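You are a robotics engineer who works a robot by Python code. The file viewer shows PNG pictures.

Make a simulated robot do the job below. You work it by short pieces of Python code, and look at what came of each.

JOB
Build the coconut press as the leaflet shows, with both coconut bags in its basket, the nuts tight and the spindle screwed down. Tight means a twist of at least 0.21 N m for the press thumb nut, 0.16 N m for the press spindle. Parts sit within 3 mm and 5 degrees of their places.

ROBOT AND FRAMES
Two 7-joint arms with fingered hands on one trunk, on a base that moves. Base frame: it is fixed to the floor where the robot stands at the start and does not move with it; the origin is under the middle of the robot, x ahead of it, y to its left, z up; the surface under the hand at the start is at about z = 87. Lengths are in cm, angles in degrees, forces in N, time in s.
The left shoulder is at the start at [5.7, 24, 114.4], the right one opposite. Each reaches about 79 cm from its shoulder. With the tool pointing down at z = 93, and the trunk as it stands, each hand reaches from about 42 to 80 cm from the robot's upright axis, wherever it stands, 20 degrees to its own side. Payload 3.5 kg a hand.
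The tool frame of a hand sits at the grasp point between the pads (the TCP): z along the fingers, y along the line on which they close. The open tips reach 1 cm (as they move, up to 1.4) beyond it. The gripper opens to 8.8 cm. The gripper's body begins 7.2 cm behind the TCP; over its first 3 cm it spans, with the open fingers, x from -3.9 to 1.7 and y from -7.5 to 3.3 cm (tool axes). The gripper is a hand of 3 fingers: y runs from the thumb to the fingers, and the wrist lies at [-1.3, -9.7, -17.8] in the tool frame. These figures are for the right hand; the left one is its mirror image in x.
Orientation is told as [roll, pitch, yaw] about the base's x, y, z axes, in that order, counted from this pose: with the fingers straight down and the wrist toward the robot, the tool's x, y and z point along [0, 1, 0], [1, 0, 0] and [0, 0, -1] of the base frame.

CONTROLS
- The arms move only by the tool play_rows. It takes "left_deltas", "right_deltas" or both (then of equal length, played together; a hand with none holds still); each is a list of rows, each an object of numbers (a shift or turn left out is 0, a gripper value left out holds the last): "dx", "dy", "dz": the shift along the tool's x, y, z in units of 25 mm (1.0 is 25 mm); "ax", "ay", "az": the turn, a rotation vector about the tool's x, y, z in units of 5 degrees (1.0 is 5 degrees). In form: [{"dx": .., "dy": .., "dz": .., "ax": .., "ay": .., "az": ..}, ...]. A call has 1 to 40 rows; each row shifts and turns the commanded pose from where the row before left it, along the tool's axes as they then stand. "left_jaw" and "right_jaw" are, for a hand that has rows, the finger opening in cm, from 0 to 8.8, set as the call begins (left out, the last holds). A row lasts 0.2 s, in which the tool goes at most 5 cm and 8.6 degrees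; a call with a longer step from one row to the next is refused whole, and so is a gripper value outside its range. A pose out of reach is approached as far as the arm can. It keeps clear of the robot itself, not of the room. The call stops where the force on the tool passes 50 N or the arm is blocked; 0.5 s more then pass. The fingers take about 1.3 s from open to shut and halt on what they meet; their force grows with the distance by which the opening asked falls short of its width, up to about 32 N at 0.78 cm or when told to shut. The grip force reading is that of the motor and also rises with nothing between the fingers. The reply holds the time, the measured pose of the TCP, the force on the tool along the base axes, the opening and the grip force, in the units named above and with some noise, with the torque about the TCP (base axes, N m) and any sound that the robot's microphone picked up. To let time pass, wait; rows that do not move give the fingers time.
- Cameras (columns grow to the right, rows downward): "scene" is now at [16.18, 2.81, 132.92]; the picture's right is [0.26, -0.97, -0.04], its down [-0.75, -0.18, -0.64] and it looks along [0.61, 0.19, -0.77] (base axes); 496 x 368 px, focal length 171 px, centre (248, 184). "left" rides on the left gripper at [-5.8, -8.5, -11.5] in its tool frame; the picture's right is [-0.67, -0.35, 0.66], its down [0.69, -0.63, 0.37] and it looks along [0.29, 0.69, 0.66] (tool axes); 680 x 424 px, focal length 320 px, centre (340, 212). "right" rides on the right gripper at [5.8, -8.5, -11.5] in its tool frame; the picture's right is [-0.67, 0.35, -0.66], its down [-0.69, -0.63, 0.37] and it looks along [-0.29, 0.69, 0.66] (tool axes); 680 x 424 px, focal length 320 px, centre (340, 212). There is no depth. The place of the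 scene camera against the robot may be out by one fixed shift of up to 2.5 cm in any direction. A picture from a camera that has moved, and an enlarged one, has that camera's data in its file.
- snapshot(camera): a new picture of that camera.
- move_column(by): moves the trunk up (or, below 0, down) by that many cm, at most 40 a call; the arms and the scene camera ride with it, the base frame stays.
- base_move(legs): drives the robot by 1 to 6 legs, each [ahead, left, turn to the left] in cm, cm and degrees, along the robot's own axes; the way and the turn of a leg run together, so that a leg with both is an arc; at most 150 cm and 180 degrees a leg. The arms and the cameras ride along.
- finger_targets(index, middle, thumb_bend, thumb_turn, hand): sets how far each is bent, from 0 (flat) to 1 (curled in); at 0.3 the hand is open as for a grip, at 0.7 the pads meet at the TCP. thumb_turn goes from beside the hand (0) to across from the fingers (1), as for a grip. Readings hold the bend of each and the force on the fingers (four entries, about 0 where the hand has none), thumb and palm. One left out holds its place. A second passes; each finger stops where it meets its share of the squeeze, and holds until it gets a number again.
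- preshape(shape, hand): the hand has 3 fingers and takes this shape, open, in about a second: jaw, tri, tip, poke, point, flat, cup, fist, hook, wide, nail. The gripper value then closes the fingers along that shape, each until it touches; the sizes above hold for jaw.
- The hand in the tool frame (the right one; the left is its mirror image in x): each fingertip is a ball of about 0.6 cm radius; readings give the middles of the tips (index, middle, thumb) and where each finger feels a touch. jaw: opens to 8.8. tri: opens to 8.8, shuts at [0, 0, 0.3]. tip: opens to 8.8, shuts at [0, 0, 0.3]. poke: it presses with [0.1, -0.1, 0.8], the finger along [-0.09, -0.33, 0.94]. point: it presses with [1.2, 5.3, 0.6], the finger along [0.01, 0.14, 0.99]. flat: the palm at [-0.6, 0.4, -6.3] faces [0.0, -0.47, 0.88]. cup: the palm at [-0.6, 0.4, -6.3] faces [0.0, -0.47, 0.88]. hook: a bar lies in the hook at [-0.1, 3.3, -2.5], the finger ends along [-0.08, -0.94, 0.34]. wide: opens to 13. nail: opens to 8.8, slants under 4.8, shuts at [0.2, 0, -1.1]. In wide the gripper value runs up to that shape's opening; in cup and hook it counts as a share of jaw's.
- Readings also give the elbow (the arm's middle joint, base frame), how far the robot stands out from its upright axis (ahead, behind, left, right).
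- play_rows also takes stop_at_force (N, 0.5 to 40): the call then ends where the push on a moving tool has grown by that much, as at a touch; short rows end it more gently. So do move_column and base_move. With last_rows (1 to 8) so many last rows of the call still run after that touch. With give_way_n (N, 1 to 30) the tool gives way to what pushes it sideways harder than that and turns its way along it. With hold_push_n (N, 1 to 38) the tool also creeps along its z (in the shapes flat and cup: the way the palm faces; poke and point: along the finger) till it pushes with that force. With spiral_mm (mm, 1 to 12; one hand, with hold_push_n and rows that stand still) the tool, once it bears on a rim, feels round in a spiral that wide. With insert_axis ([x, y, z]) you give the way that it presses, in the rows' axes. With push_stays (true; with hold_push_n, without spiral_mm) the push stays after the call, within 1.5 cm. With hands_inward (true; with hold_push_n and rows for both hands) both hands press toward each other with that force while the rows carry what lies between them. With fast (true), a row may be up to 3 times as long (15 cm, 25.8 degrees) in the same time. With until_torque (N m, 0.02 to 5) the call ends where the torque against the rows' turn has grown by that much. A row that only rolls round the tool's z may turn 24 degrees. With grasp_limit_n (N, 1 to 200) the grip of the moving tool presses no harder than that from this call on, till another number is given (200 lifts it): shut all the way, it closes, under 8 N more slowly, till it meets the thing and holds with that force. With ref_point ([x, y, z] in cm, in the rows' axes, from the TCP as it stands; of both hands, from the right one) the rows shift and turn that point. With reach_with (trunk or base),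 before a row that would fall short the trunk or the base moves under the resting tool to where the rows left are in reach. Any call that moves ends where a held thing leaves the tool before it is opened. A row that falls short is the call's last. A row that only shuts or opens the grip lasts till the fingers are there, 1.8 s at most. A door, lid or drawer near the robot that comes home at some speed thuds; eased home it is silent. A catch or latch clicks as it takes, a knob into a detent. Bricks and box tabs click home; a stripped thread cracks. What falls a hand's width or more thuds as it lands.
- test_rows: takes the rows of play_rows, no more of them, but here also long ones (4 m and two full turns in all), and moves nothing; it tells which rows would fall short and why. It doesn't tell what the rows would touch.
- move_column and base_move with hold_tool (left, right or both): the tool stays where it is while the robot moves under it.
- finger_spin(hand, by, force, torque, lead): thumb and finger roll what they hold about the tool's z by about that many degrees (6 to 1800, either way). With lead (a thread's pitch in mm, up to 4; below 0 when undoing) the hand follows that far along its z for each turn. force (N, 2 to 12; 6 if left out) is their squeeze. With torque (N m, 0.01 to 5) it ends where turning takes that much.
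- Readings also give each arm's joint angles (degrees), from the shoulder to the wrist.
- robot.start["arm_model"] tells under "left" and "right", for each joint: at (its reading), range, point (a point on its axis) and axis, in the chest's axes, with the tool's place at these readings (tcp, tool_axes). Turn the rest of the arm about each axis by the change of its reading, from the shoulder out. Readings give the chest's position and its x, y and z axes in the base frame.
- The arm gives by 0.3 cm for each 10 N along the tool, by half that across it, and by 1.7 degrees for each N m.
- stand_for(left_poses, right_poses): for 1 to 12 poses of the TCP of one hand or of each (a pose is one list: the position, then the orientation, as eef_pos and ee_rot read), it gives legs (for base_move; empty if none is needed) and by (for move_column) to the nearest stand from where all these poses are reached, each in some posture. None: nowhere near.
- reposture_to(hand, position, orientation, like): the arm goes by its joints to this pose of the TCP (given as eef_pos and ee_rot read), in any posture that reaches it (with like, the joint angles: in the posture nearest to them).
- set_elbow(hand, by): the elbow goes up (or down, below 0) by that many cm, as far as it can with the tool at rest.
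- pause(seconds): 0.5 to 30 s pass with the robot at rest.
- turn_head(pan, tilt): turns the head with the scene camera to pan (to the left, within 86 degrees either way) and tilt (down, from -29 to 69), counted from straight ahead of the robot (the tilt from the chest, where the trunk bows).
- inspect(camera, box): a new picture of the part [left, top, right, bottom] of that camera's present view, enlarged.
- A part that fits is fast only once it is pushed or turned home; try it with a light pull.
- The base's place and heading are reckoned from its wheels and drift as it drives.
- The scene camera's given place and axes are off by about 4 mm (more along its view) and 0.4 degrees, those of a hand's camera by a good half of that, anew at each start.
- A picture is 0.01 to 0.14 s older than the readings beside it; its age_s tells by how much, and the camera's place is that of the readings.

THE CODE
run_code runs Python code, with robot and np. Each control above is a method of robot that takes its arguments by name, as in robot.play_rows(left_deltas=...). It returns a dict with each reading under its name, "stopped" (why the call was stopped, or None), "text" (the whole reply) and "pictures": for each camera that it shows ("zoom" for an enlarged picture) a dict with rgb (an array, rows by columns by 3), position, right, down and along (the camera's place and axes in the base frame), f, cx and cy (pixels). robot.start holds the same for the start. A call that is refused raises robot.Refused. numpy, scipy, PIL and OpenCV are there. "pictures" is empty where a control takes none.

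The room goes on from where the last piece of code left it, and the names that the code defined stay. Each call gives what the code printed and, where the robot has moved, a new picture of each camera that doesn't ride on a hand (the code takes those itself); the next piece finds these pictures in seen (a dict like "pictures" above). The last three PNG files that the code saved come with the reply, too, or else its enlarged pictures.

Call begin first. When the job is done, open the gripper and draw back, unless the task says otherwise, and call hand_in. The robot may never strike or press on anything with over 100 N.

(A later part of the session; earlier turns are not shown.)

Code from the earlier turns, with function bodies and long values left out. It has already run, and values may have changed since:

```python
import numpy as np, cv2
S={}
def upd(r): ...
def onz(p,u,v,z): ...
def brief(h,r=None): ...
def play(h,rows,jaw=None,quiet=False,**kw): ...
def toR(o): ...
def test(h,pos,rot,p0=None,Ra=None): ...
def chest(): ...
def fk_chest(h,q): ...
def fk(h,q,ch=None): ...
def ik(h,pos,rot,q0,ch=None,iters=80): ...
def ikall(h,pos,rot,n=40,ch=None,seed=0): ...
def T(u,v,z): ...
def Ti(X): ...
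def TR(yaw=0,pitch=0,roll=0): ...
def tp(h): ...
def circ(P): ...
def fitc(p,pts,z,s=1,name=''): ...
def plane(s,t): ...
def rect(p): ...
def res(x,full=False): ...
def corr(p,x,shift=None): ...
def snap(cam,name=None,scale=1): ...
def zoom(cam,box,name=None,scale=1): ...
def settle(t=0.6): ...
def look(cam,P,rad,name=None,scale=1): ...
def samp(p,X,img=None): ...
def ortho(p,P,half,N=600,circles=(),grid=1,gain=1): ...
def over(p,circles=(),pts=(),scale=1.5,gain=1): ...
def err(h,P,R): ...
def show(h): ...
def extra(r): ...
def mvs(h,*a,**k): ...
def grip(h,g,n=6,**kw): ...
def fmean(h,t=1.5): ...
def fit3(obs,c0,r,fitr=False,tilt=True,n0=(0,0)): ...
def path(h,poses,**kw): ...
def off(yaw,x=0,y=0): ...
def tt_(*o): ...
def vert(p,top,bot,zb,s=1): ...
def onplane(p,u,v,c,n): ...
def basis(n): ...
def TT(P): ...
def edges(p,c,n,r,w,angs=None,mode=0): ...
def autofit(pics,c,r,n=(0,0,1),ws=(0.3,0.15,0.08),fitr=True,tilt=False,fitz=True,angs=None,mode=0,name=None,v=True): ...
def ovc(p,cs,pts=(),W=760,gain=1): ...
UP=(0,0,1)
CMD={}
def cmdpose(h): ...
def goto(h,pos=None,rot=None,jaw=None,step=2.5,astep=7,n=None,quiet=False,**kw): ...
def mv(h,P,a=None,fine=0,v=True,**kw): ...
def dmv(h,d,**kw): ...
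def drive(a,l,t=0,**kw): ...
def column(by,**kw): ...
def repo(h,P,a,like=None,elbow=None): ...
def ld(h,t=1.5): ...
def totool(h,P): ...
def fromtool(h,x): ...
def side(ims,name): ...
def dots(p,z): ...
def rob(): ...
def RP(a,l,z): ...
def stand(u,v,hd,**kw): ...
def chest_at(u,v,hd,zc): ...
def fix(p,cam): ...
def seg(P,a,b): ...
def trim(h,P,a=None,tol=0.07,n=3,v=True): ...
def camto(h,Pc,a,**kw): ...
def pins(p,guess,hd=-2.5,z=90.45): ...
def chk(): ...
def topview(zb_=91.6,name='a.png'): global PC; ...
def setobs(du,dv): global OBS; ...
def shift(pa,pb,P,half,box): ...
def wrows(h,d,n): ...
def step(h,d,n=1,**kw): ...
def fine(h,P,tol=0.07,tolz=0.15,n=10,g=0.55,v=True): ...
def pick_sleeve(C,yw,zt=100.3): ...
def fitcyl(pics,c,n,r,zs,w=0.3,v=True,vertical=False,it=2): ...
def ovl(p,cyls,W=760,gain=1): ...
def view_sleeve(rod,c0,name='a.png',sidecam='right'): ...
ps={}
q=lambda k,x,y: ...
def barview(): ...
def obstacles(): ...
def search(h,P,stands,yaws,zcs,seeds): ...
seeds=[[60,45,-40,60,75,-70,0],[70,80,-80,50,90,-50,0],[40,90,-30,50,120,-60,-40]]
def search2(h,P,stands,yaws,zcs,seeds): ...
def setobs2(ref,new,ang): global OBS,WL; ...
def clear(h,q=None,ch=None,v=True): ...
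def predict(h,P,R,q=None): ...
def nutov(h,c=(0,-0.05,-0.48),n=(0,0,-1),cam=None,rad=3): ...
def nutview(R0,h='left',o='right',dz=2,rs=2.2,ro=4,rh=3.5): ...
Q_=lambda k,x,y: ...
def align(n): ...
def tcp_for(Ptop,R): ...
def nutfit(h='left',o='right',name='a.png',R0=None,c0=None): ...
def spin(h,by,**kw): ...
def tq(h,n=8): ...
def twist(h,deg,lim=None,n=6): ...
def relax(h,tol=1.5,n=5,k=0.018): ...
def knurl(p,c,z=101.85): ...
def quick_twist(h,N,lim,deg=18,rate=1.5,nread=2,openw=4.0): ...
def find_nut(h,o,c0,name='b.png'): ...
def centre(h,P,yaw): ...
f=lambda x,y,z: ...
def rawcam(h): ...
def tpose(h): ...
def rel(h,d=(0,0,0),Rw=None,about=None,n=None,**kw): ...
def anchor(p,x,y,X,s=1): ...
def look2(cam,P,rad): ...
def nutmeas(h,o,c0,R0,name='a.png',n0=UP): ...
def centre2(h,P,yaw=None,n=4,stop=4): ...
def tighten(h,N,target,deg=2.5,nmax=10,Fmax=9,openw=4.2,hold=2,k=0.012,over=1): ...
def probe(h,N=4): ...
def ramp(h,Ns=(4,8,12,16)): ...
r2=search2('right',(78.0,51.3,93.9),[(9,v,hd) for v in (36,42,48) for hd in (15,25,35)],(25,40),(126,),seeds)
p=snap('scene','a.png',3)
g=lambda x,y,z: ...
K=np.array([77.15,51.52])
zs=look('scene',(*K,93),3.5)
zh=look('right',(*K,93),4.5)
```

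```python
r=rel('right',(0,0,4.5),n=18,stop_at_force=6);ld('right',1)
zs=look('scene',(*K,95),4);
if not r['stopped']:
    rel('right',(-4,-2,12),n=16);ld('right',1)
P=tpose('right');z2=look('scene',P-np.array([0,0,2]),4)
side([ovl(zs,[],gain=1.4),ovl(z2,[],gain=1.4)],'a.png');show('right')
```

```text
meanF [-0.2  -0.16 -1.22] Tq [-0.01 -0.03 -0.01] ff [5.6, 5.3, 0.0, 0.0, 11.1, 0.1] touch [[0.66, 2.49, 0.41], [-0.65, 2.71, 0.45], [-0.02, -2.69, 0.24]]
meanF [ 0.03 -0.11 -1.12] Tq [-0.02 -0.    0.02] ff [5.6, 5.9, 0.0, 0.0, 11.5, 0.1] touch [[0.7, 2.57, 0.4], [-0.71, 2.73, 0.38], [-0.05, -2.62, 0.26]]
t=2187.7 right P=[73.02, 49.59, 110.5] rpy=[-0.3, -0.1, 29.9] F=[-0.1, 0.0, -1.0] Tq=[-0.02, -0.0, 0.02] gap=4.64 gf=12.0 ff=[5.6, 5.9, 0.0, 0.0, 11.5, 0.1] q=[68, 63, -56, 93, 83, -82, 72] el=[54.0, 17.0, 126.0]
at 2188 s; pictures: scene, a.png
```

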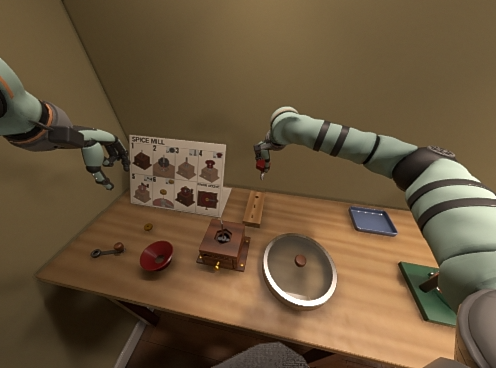

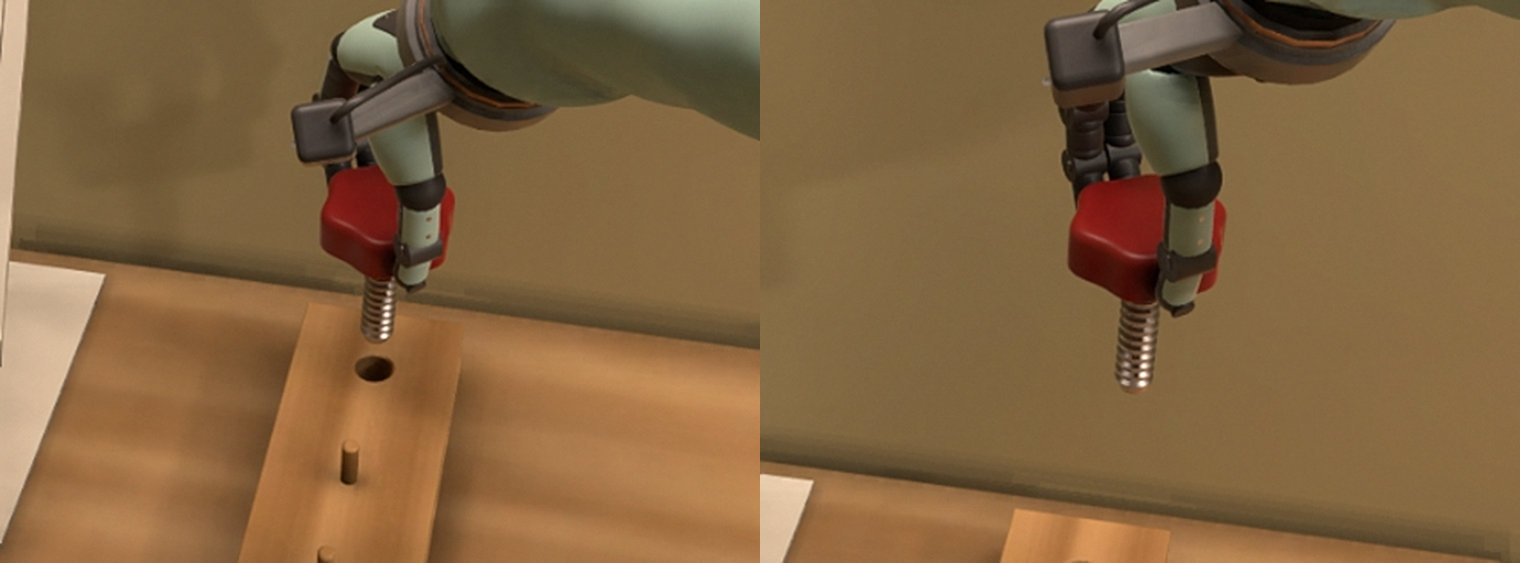

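```python
mvs('right',(58,50,120),50,step=1.2)
stand(0,39,0)
stand(0,-3,0)
upd(robot.turn_head(pan=-5,tilt=40));settle(0.6);show('left');show('right');ld('right',0.5)
zb=look('scene',(51.4,-11.6,100),10,'a.png',2)
```

```text
t=2191.6 right P=[57.88, 50.01, 120.06] rpy=[0.2, -0.3, 49.9] F=[0.9, -0.9, -0.8] Tq=[-0.02, -0.02, -0.01] gap=4.65 gf=12.1 ff=[5.7, 5.6, 0.0, 0.0, 11.5, 0.0] q=[77, 73, -51, 120, 102, -90, 76] el=[54.0, 13.0, 132.0]
robot (array([ 0.06273533, 39.06199898]), 0.8999999999999986) stop None
robot (array([-0.0914431 , -2.88912412]), 1.0) stop None
t=2200.3 left P=[46.08, 8.39, 123.85] rpy=[-0.4, -0.1, -19.9] F=[-1.1, 0.2, -0.3] Tq=[-0.02, 0.04, 0.0] gap=4.21 gf=0.2 ff=[0.0, 0.1, 0.1, 0.0, 0.1, 0.0] q=[97, 64, -66, 115, 107, -88, 81] el=[26.0, 39.0, 137.0]
t=2200.3 right P=[46.41, -20.85, 120.02] rpy=[0.1, -0.4, 18.6] F=[0.7, -0.3, -0.9] Tq=[0.04, 0.05, 0.0] gap=4.66 gf=11.6 ff=[5.9, 5.4, 0.1, 0.0, 11.5, 0.0] q=[77, 73, -51, 120, 102, -90, 76] el=[24.0, -49.0, 132.0]
meanF [-0.14  0.23 -0.88] Tq [-0.03 -0.02 -0.03] ff [6.0, 5.3, 0.1, 0.0, 11.3, 0.0] touch [[0.74, 2.57, 0.37], [-0.72, 2.7, 0.38], [-0.12, -2.72, 0.28]]
at 2201 s; pictures: scene, a.png
```

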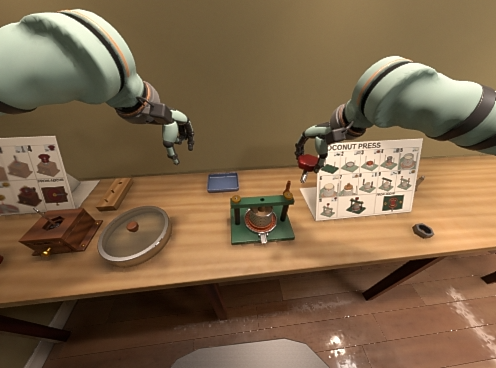

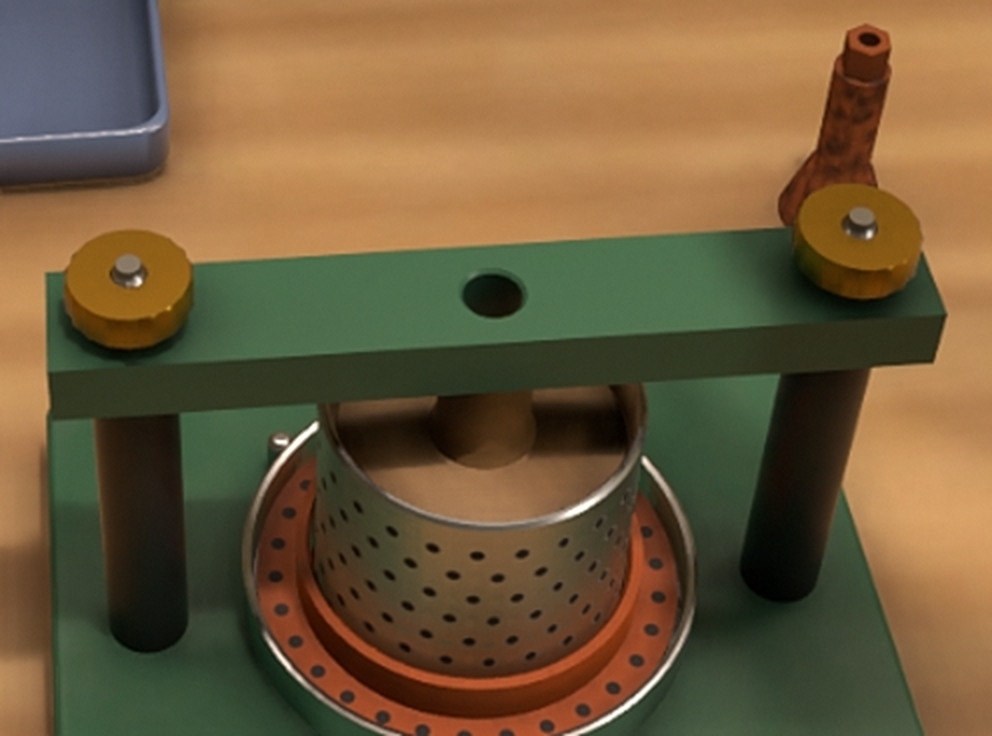

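```python
H=Ti(onz(zb,494/2,293/2,101.35));print(H)
mvs('left',(47,12,108),-68)
mvs('right',(H[0],H[1],114),35,step=1.2)
mvs('right',(H[0],H[1],109.8),35,step=0.8)
C=H+np.array([0,0,3.2])
ps['s']=look('scene',C,3.5);ps['o']=look('left',C,5);ps['h']=look('right',H+np.array([0,0,1.5]),3.5)
side([ovl(ps[k],[],gain=1.3) for k in 'soh'],'a.png');print(tpose('right'))
```

```text
[ 51.42289295 -11.2677641  101.35      ]
t=2203.5 left P=[47.12, 11.96, 108.31] rpy=[-0.2, 0.3, -67.8] F=[-0.2, 0.5, -0.1] Tq=[0.02, 0.0, 0.01] gap=4.21 gf=0.1 ff=[0.1, 0.1, 0.1, 0.0, 0.0, 0.0] q=[65, 62, -56, 104, 115, -68, 1] el=[25.0, 42.0, 125.0]
t=2207.3 right P=[51.52, -11.21, 113.86] rpy=[0.1, 0.1, 34.8] F=[0.4, -0.5, -1.0] Tq=[0.01, -0.0, 0.0] gap=4.6 gf=11.9 ff=[5.8, 5.6, 0.0, 0.0, 11.3, 0.1] q=[74, 52, -55, 104, 93, -83, 57] el=[30.0, -43.0, 126.0]
t=2209.3 right P=[51.46, -11.27, 109.86] rpy=[0.1, 0.1, 34.8] F=[0.0, -0.8, -1.5] Tq=[-0.05, 0.01, -0.01] gap=4.61 gf=12.4 ff=[6.6, 5.2, 0.1, 0.1, 11.5, 0.0] q=[70, 51, -56, 105, 87, -80, 56] el=[30.0, -43.0, 124.0]
[ 51.45313072 -11.17892647 109.82680439]
at 2209 s; pictures: scene, a.png
```

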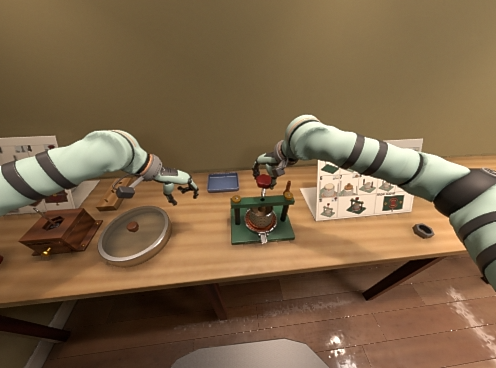

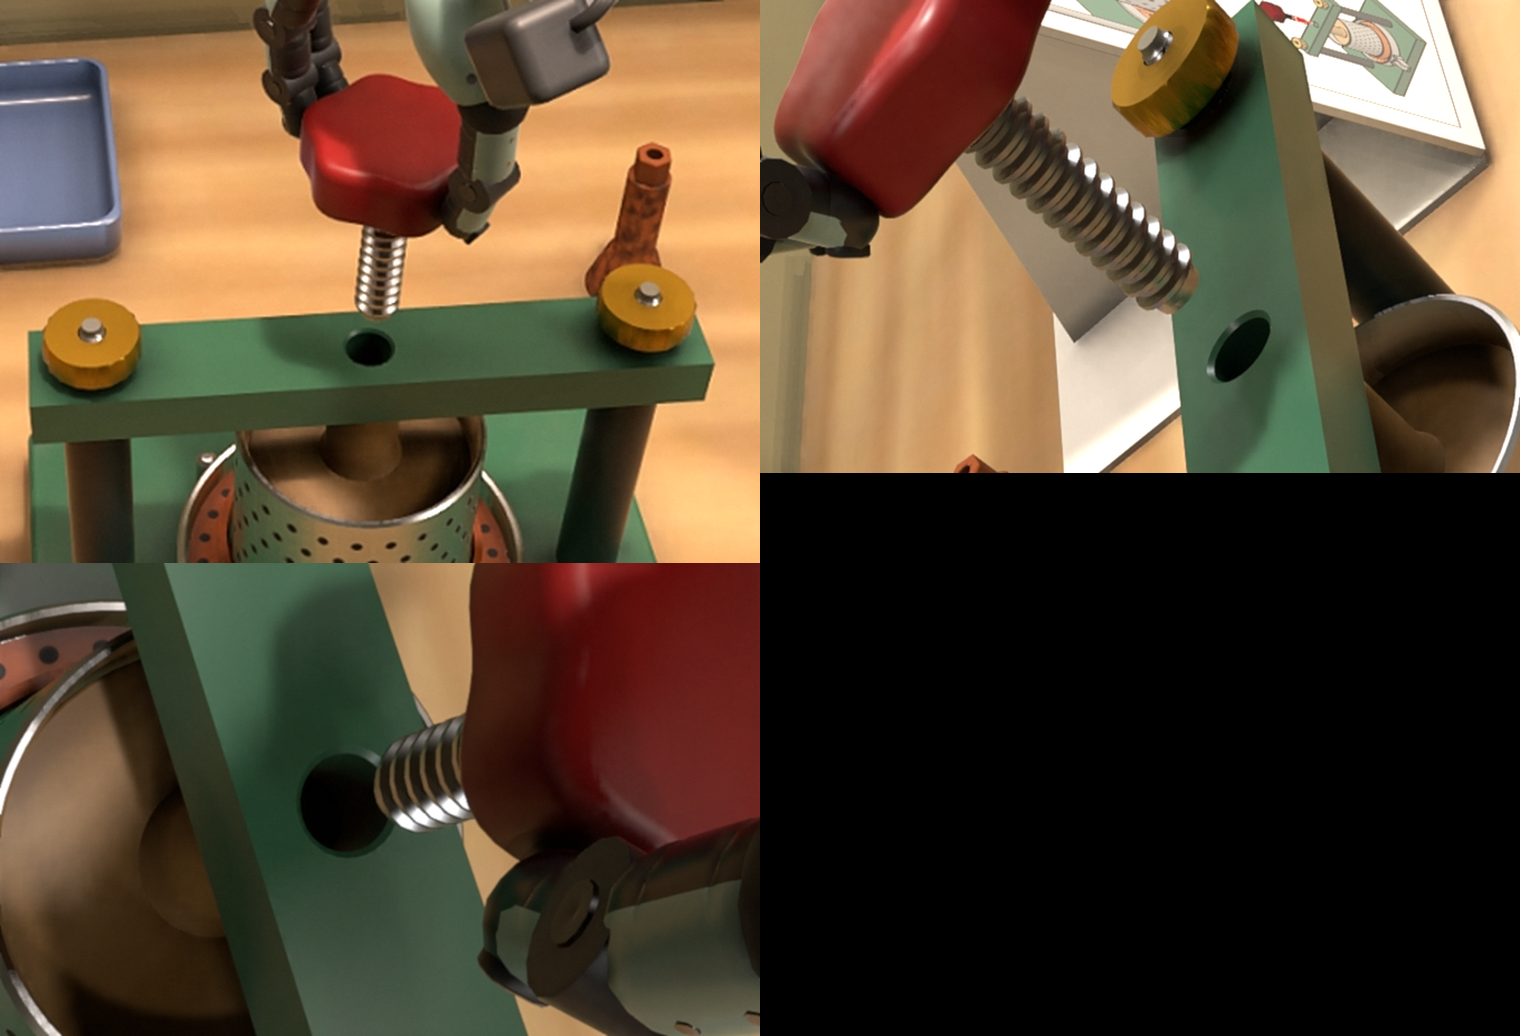

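```python
hh=tt_(Q_('s',370,346),Q_('o',479,346),Q_('h',348,239));print('hole',hh);H=hh[0]
pa={k:anchor(ps[k],x,y,H,760/ps[k]['rgb'].shape[1]) for k,x,y in (('s',370,346),('o',479,346),('h',348,239))}
def rayT(p,x,y):
    s=760/p['rgb'].shape[1];d=np.array(p['along'])+(x/s-p['cx'])/p['f']*np.array(p['right'])+(y/s-p['cy'])/p['f']*np.array(p['down']);return Ti(d/np.linalg.norm(d))
def axis_from(lines,z0,z1):
    A=[];b=[]
    for p,a,c in lines:
        n=np.cross(rayT(p,*a),rayT(p,*c));n/=np.linalg.norm(n);A.append(n);b.append(n@Ti(p['position']))
    A=np.array(A);b=np.array(b);o=[]
    for z in (z0,z1):
        x=np.linalg.lstsq(A[:,:2],b-A[:,2]*z,rcond=None)[0];o.append(np.r_[x,z]);print(o[-1].round(2),'res',(A@o[-1]-b).round(2))
    return o
a0,a1=axis_from([(pa['o'],(240,132.5),(405,276)),(pa['s'],(384,240),(378.5,300)),(pa['h'],(467,204),(407,221))],103.4,107)
print('slope',((a1-a0)/3.6).round(3),'tip',tt_((pa['o'],423,291,760/680),(pa['s'],377.5,306,760/496)))
c,n=fitcyl([pa['o'],pa['s']],a0,(a1-a0)/3.6,0.6,[np.arange(0.3,4.2,.1),np.arange(0.3,2.8,.1)],w=0.2)
side([ovl(pa[k],[(a0,(a1-a0)/3.6,0.62,-0.3,4),(H,UP,0.75,0,0)],gain=1.3) for k in 'soh'],'a.png')
```

```text
hole (array([ 51.42, -11.21, 101.33]), [0.09, 0.06, 0.11])
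anchor shift [-0.04  0.07 -0.05]
anchor shift [-0.05 -0.03  0.  ]
anchor shift [ 0.09 -0.05  0.04]
[ 51.42 -11.31 103.4 ] res [-0.    0.03 -0.03]
[ 51.56 -11.41 107.  ] res [ 0.01 -0.05  0.05]
slope [ 0.039 -0.028  1.   ] tip (array([ 51.47, -11.35, 102.99]), [0.08, 0.08])
cyl c [ 51.62 -11.38 103.4 ] slope [-0.033  0.029] dia 1.16 n [14, 21] res [0.0, -0.0]
at 2209 s; pictures: a.png
```

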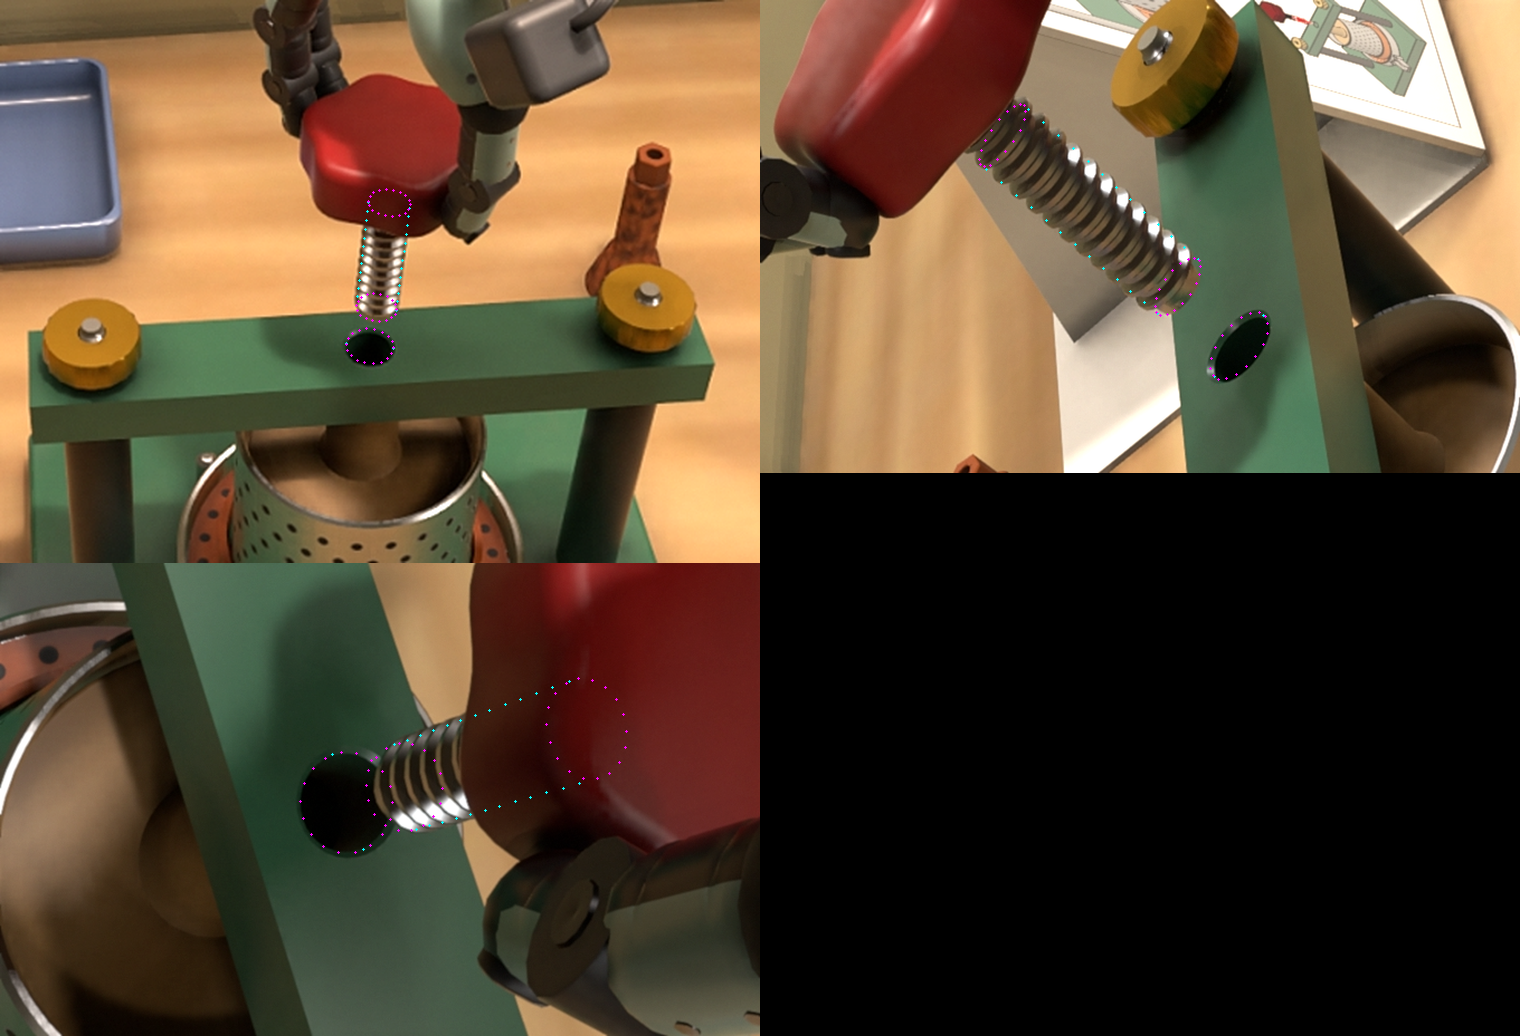

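```python
ANC={'left':np.array([-0.05,-0.03,0]),'scene':np.array([-0.04,0.07,-0.05]),'right':np.zeros(3)}
tip=np.array([51.46,-11.3,103.1]);n_=np.array([0.02,-0.018,1]);n_/=np.linalg.norm(n_)
rel('right',H+np.array([0,0,0.35])-tip,align(n_),about=tip)
def spv(name='a.png',dz=2.5):
    C=H+np.array([0,0,dz])
    ps['s']=look2('scene',C,2.5);ps['o']=look2('left',C,4.5);ps['h']=look2('right',H+np.array([0,0,1.5]),3.5)
    side([ovl(ps[k],[(H,UP,0.62,0,4.2),(H,UP,0.75,0,0)],gain=1.3) for k in 'soh'],name)
spv();print(tpose('right'))
```

```text
[ 51.17841883 -11.07501155 108.41649456]
at 2211 s; pictures: scene, a.png
```

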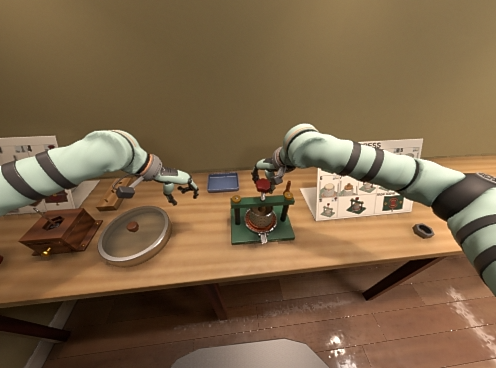

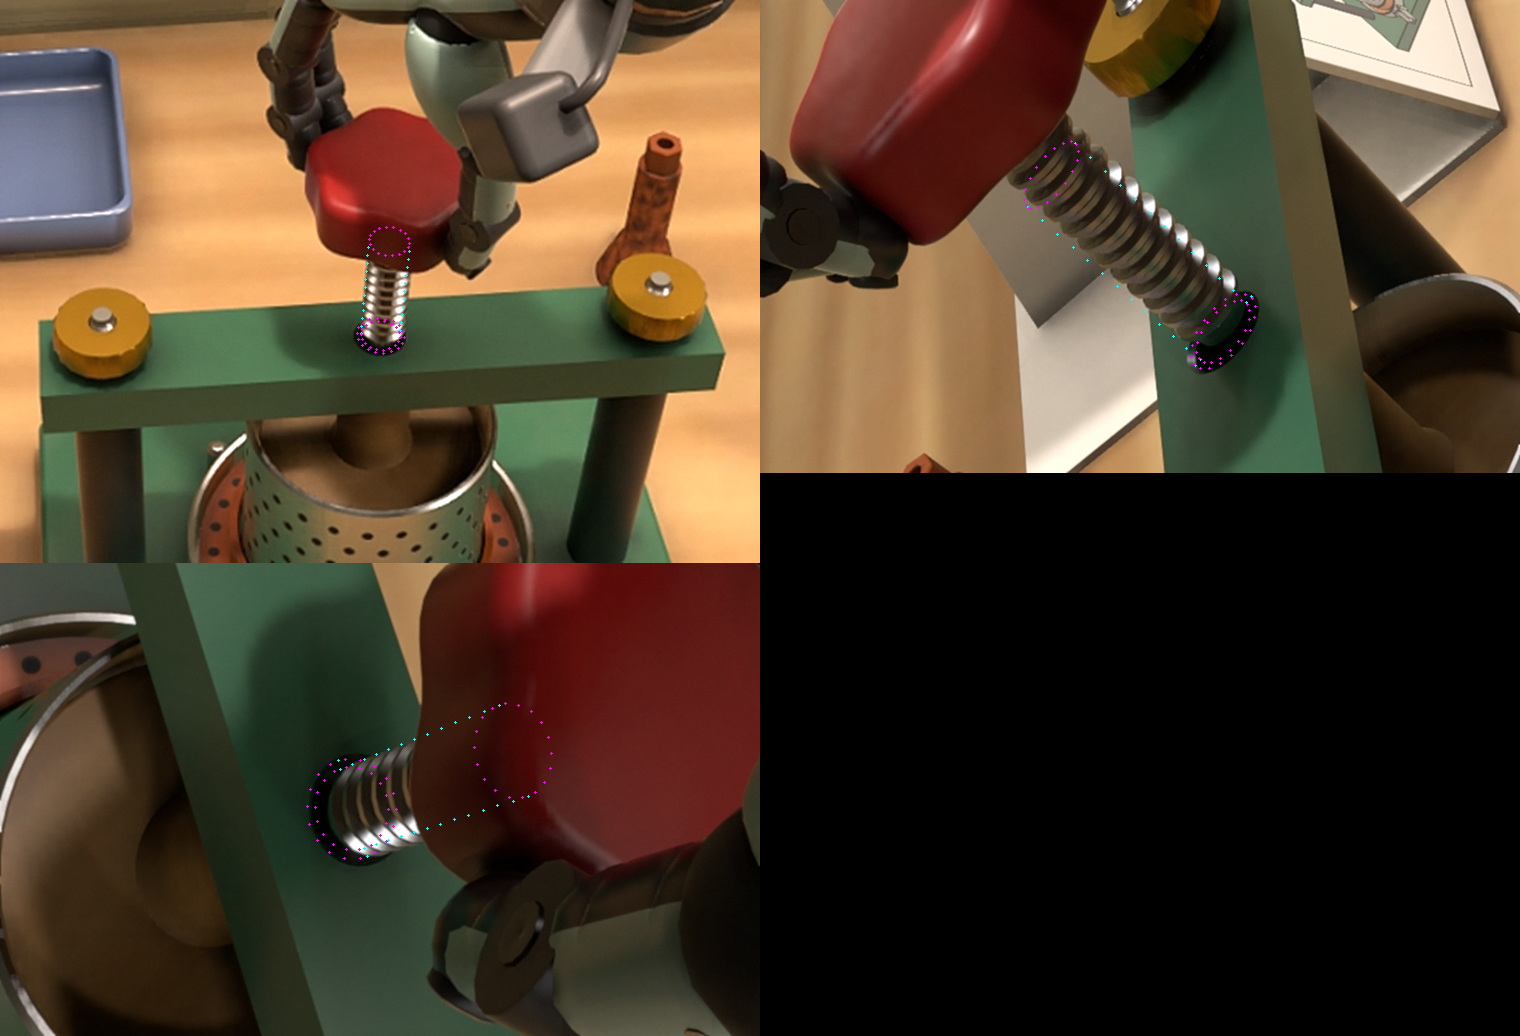

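```python
rel('right',(0.13,0.03,0));spv('b.png')
for k in range(12):
    r=step('right',(0,0,-0.2),2,stop_at_force=3);settle(0.6);F=Ti(S['right_mean force']);print(tp('right')[0],F.round(1))
    if r['stopped'] or F[2]>0.3: break
spv();print(tpose('right'))
```

```text
[ 51.49 -11.07 108.07] [ 0.  0. -1.]
   !! stopped in row 2 (right hand): the force on the tool changed by as much as was asked; the commanded pose now lies on the row's line, as far along as the tool got
[ 51.42 -11.18 107.82] [ 0.   2.2 -0.8]
[ 51.37266045 -11.07626361 107.84609361]
at 2215 s; pictures: scene, b.png, a.png
```

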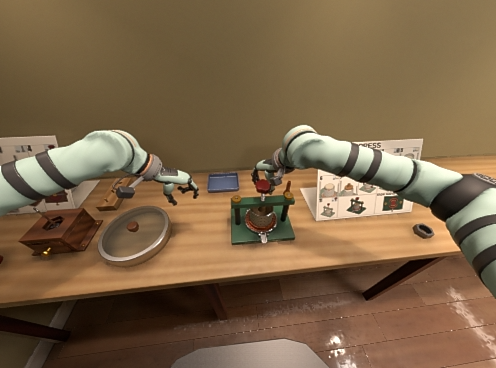

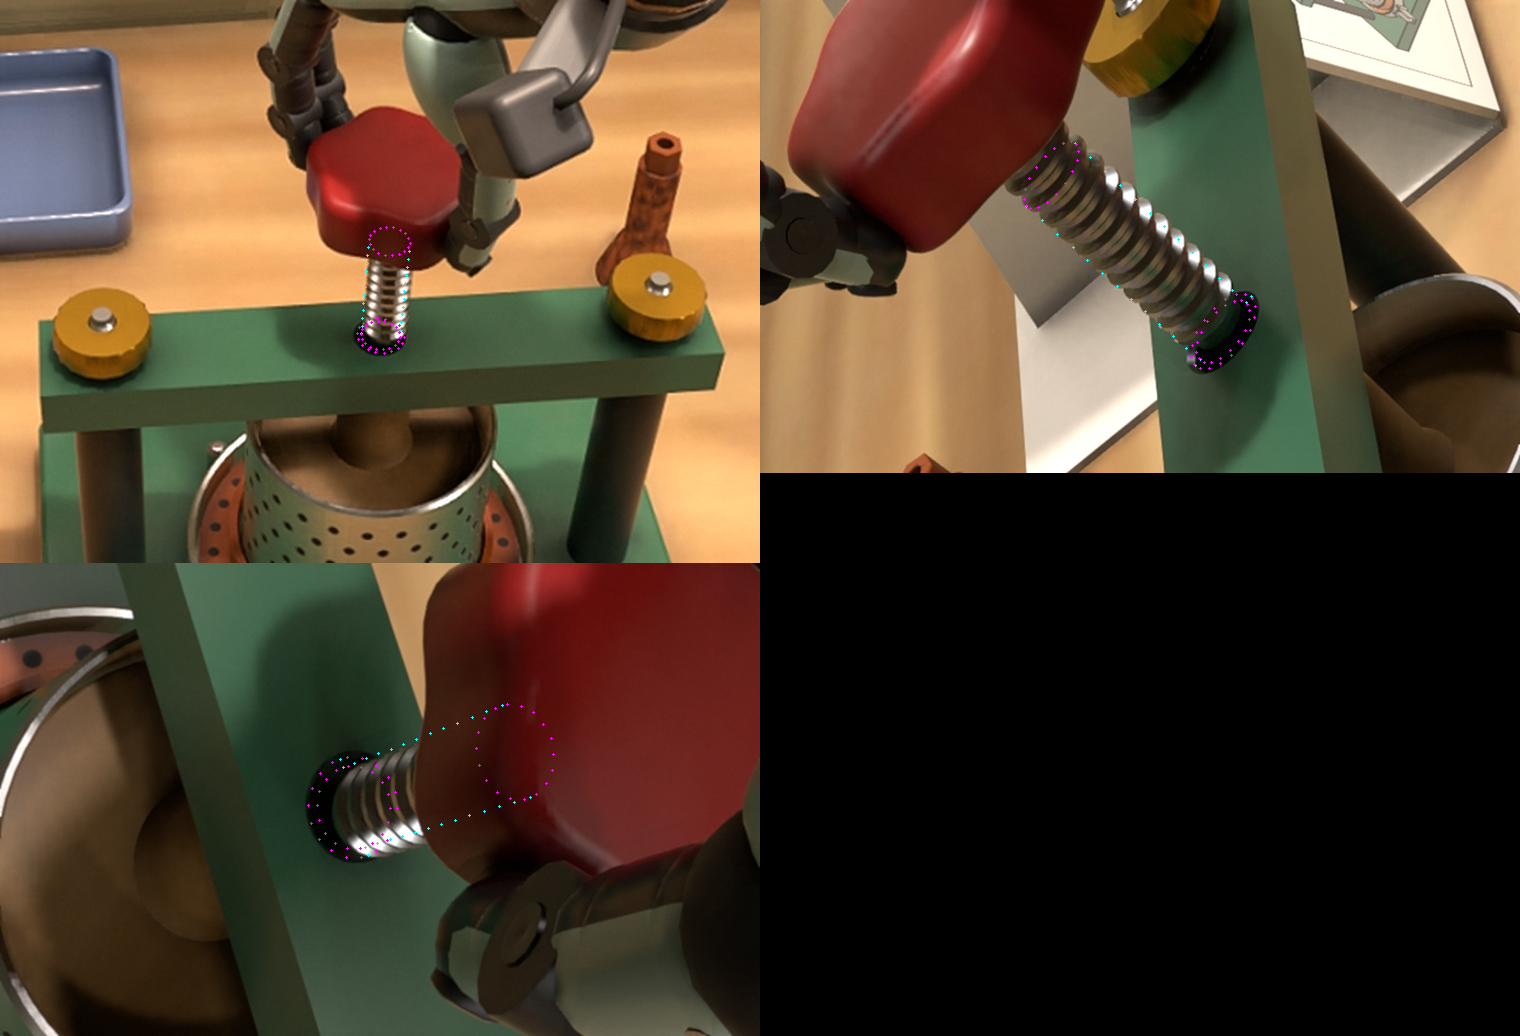

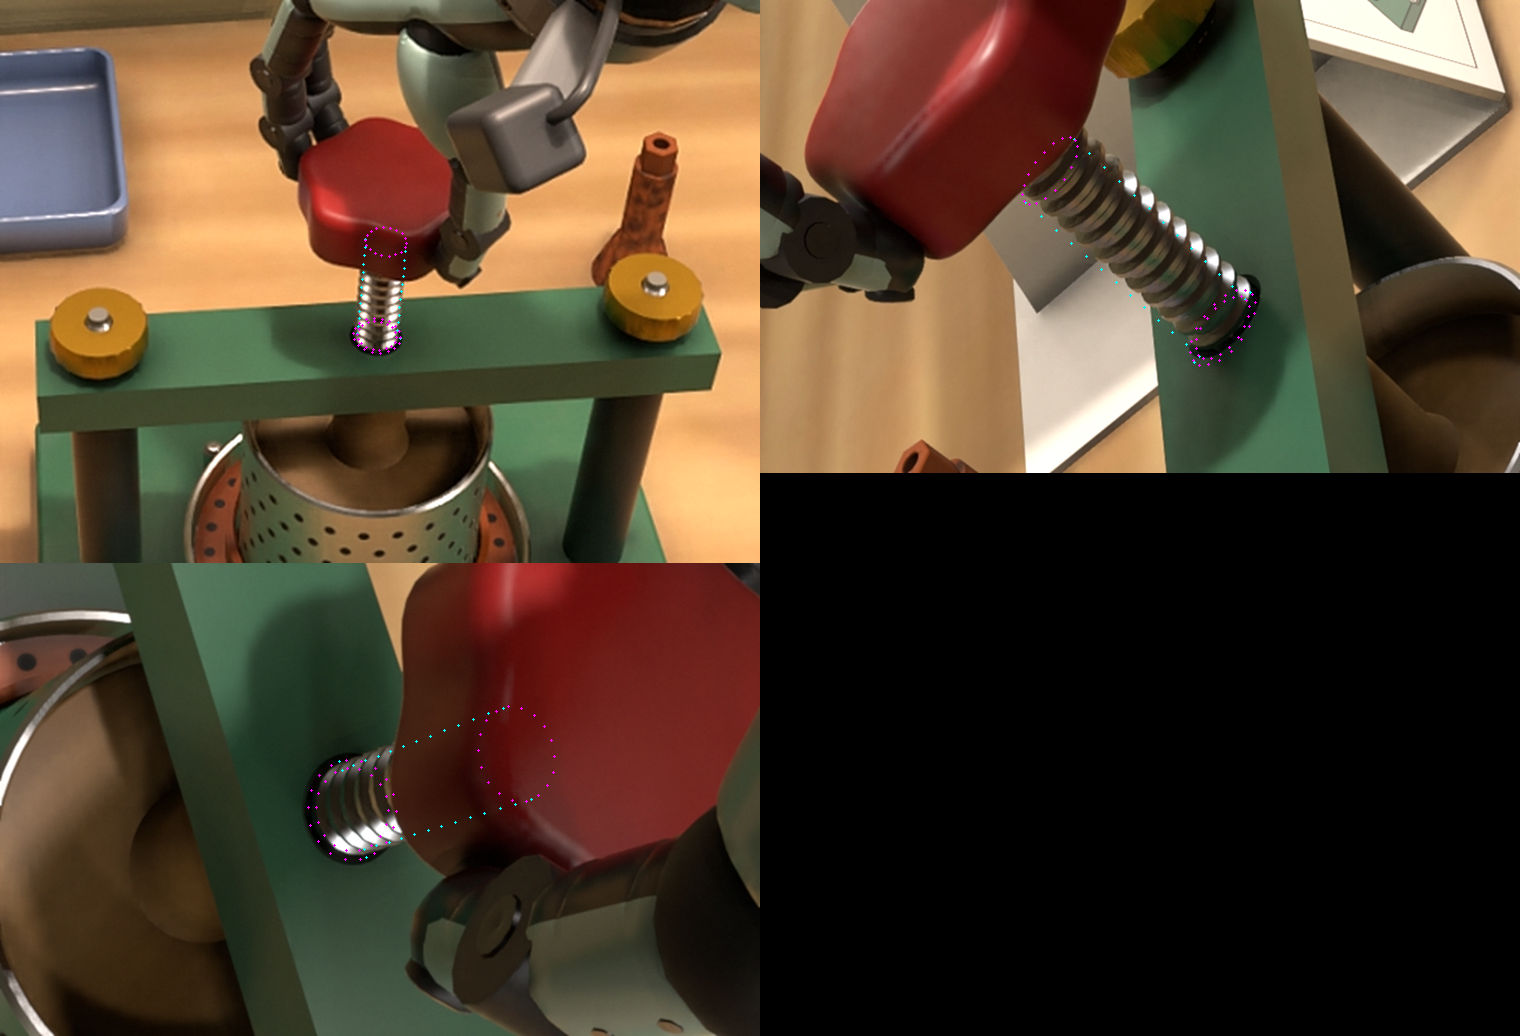

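```python
for k in range(12):
    F=Ti(S['right_mean force']);d=np.r_[np.clip(F[:2]*0.025,-0.08,0.08)*(np.linalg.norm(F[:2])>1),-0.15]
    r=step('right',d,2,stop_at_force=4);settle(0.6);F=Ti(S['right_mean force']);print(tp('right')[0],F.round(1),Ti(S['right_ft_torque']).round(2))
    if F[2]>1.0: break
spv();print(tpose('right'))
```

```text
[ 51.39 -11.14 107.8 ] [1.3 1.4 0.8] [0.04 0.01 0.  ]
[ 51.3  -11.11 107.85] [-0.2  0.8  3.8] [ 0.03  0.02 -0.04]
[ 51.32382107 -11.06608992 107.84744512]
at 2218 s; pictures: scene, a.png
```

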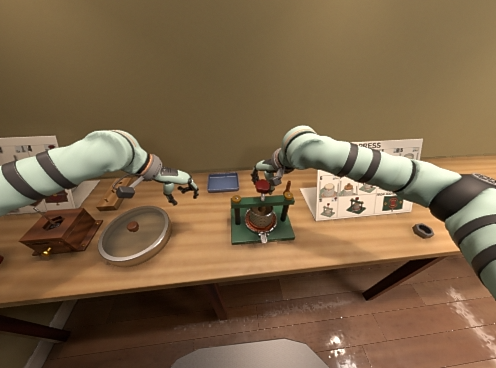

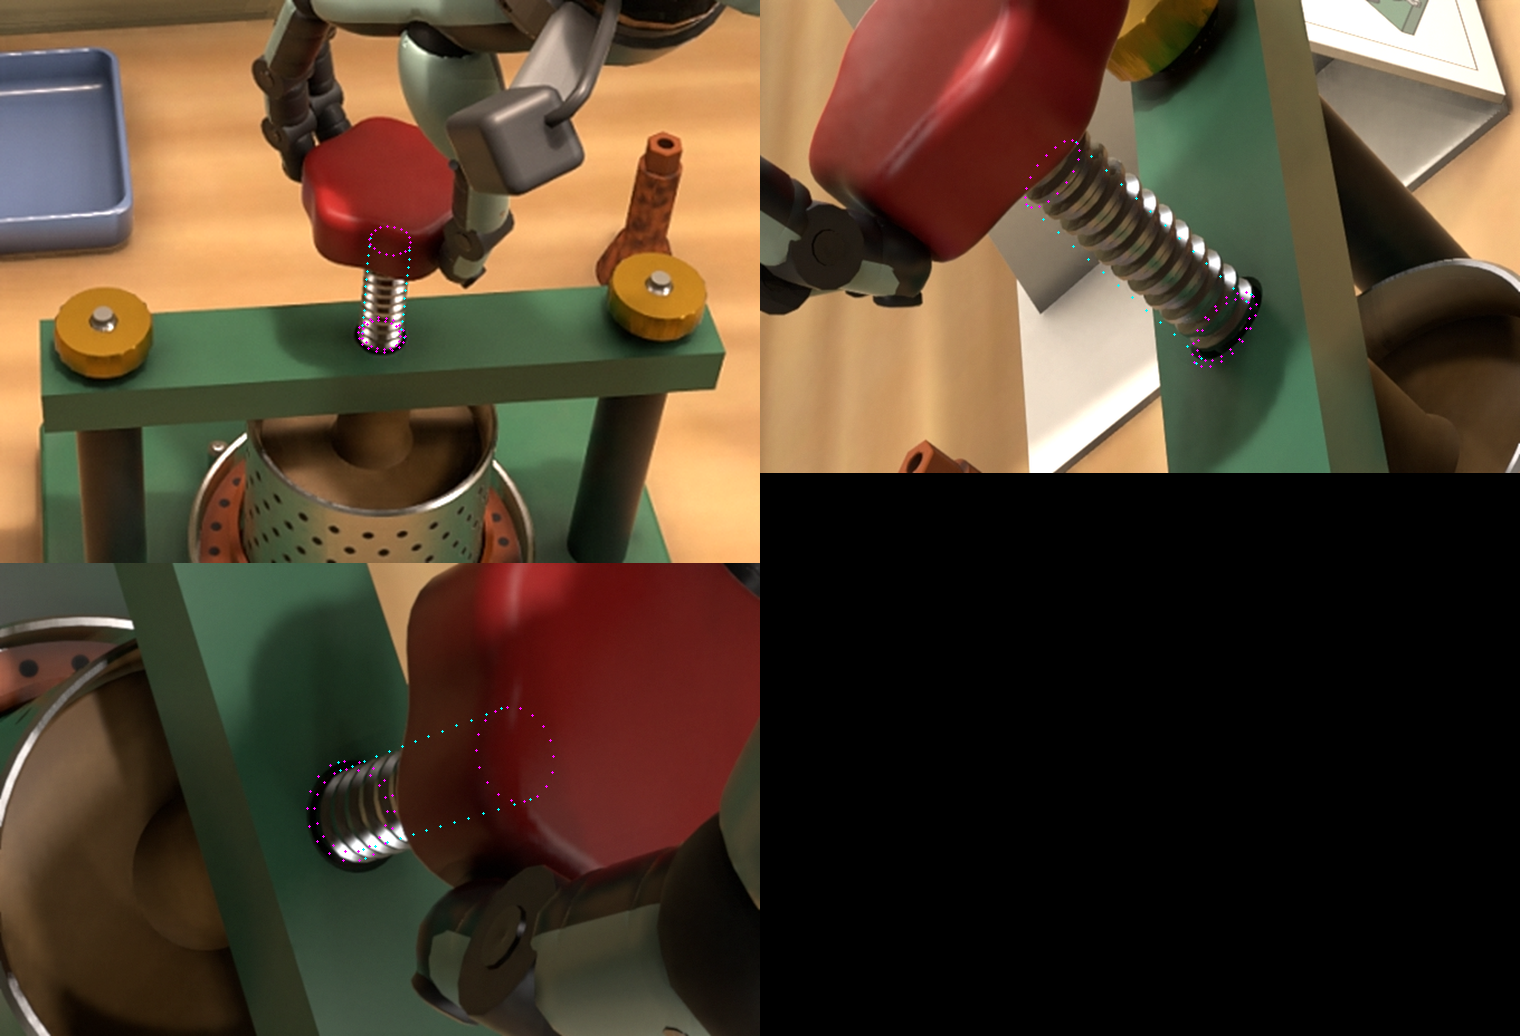

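```python
def wturn(h,deg,lead=0.36,rate=5,lim=0.12,**kw):
    n=int(round(abs(deg)/rate));sg=np.sign(deg)
    r=play(h,[dict(az=sg*rate/5,dz=sg*lead*rate/360/2.5)]*n,quiet=True,until_torque=lim,**kw);extra(r);CMD.pop(h,None);settle(0.6)
    print('yaw',tp(h)[1][2],'P',tp(h)[0],'F',Ti(S[h+'_mean force']).round(1),'Tq',Ti(S[h+'_ft_torque']).round(2));return r
for i in range(3): wturn('right',15)
step('right',(0,0,0.15));settle(0.8);print(tp('right')[0],Ti(S['right_mean force']).round(1))
step('right',(0,0,0.15));settle(0.8);print(tp('right')[0],Ti(S['right_mean force']).round(1))
spv()
```

```text
yaw 20.2 P [ 51.41 -10.93 107.82] F [-0.2  0.1  3.1] Tq [-0.03  0.07  0.04]
yaw 5.0 P [ 51.44 -10.92 107.8 ] F [2.5 1.3 3.3] Tq [0.   0.09 0.01]
yaw -9.9 P [ 51.46 -11.07 107.72] F [3.  0.6 3.3] Tq [0.01 0.11 0.04]
[ 51.46 -11.07 107.76] [2.4 0.8 0.2]
[ 51.45 -10.92 107.78] [ 2.6  0.7 -2.6]
at 2225 s; pictures: scene, a.png
```

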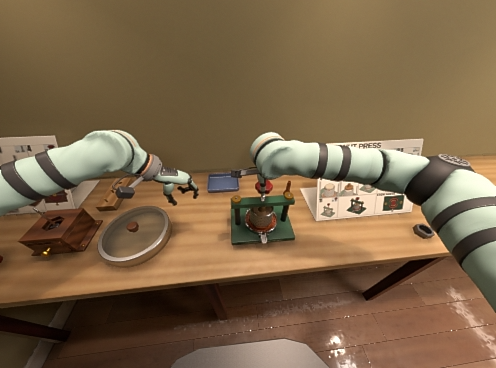

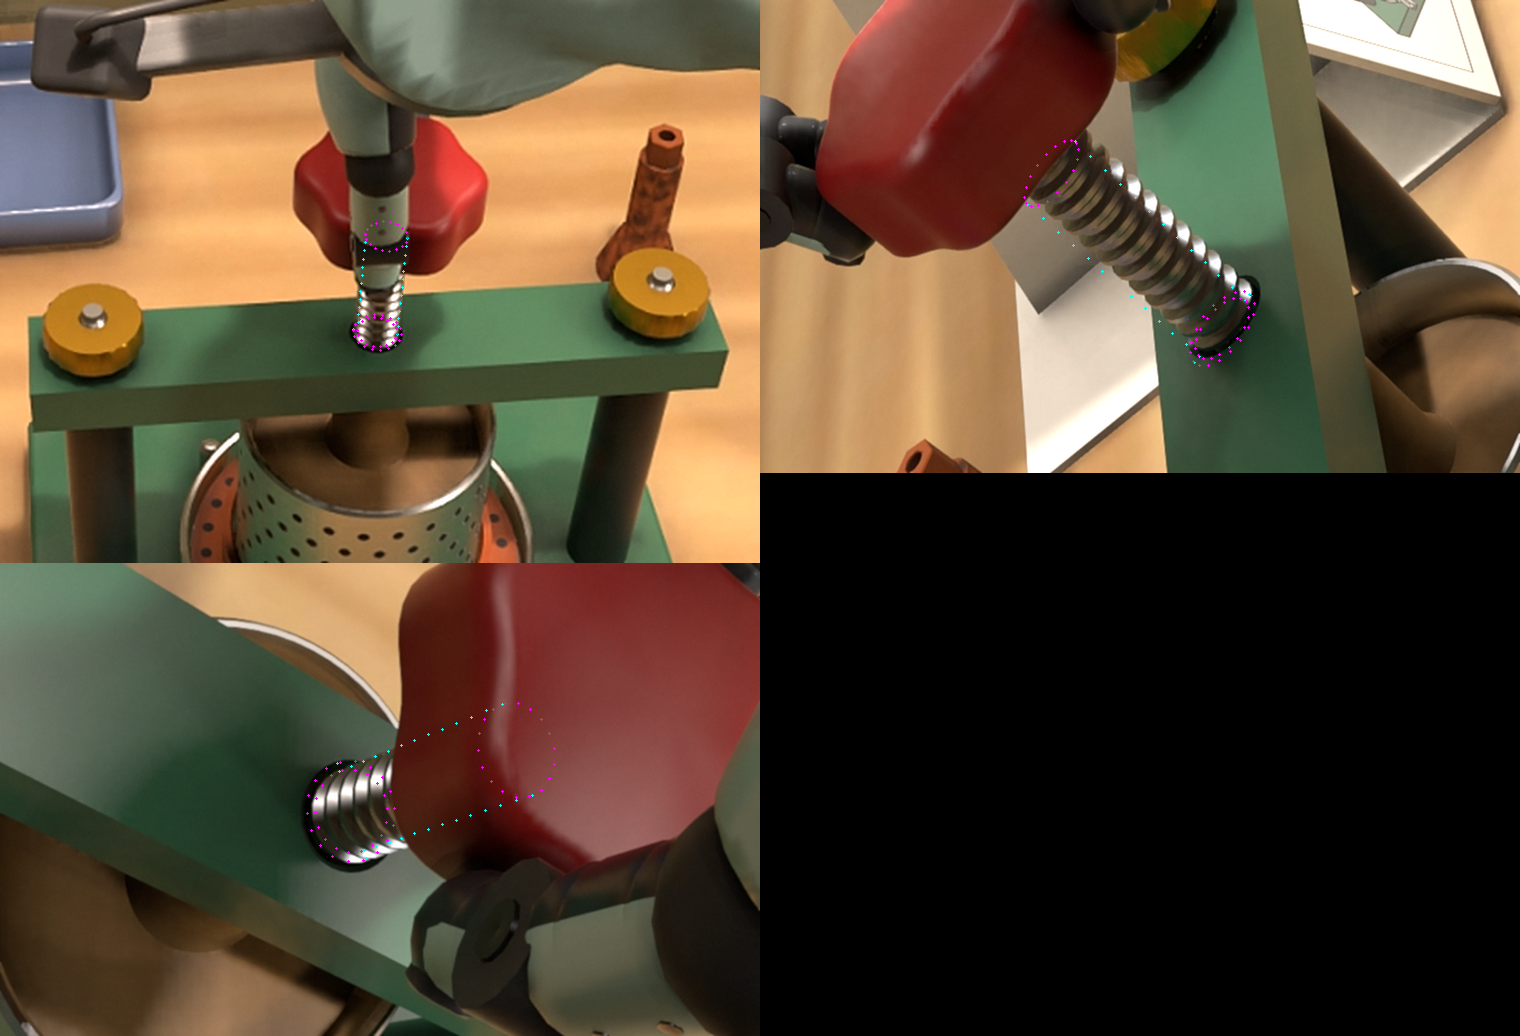

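```python
step('right',(0,0,0.1));settle(0.8);F=Ti(S['right_mean force']);print(tp('right')[0],F.round(1))
step('right',(0.04,0,-0.24));settle(0.8);print(tp('right')[0],Ti(S['right_mean force']).round(1))
assert F[2]<-3.2
grip('right',6.3,n=4);settle(0.6);spv()
```

```text
[ 51.45 -10.92 107.82] [ 1.8  1.  -5.5]
[ 51.44 -10.89 107.76] [ 1.9 -0.7 -0.4]
t=2229.4 right P=[51.38, -11.01, 107.73] rpy=[-0.9, -1.2, -9.9] F=[-0.9, 0.5, -0.2] Tq=[0.03, -0.0, 0.01] gap=6.32 gf=0.2 ff=[0.0, 0.1, 0.1, 0.0, 0.0, 0.0] q=[77, 42, -67, 106, 82, -112, 123] el=[32.0, -37.0, 125.0]
   tips [[0.88, 3.83, 0.3], [-0.71, 3.71, 0.34], [-0.06, -3.78, 0.28]]
at 2230 s; pictures: scene, a.png
```

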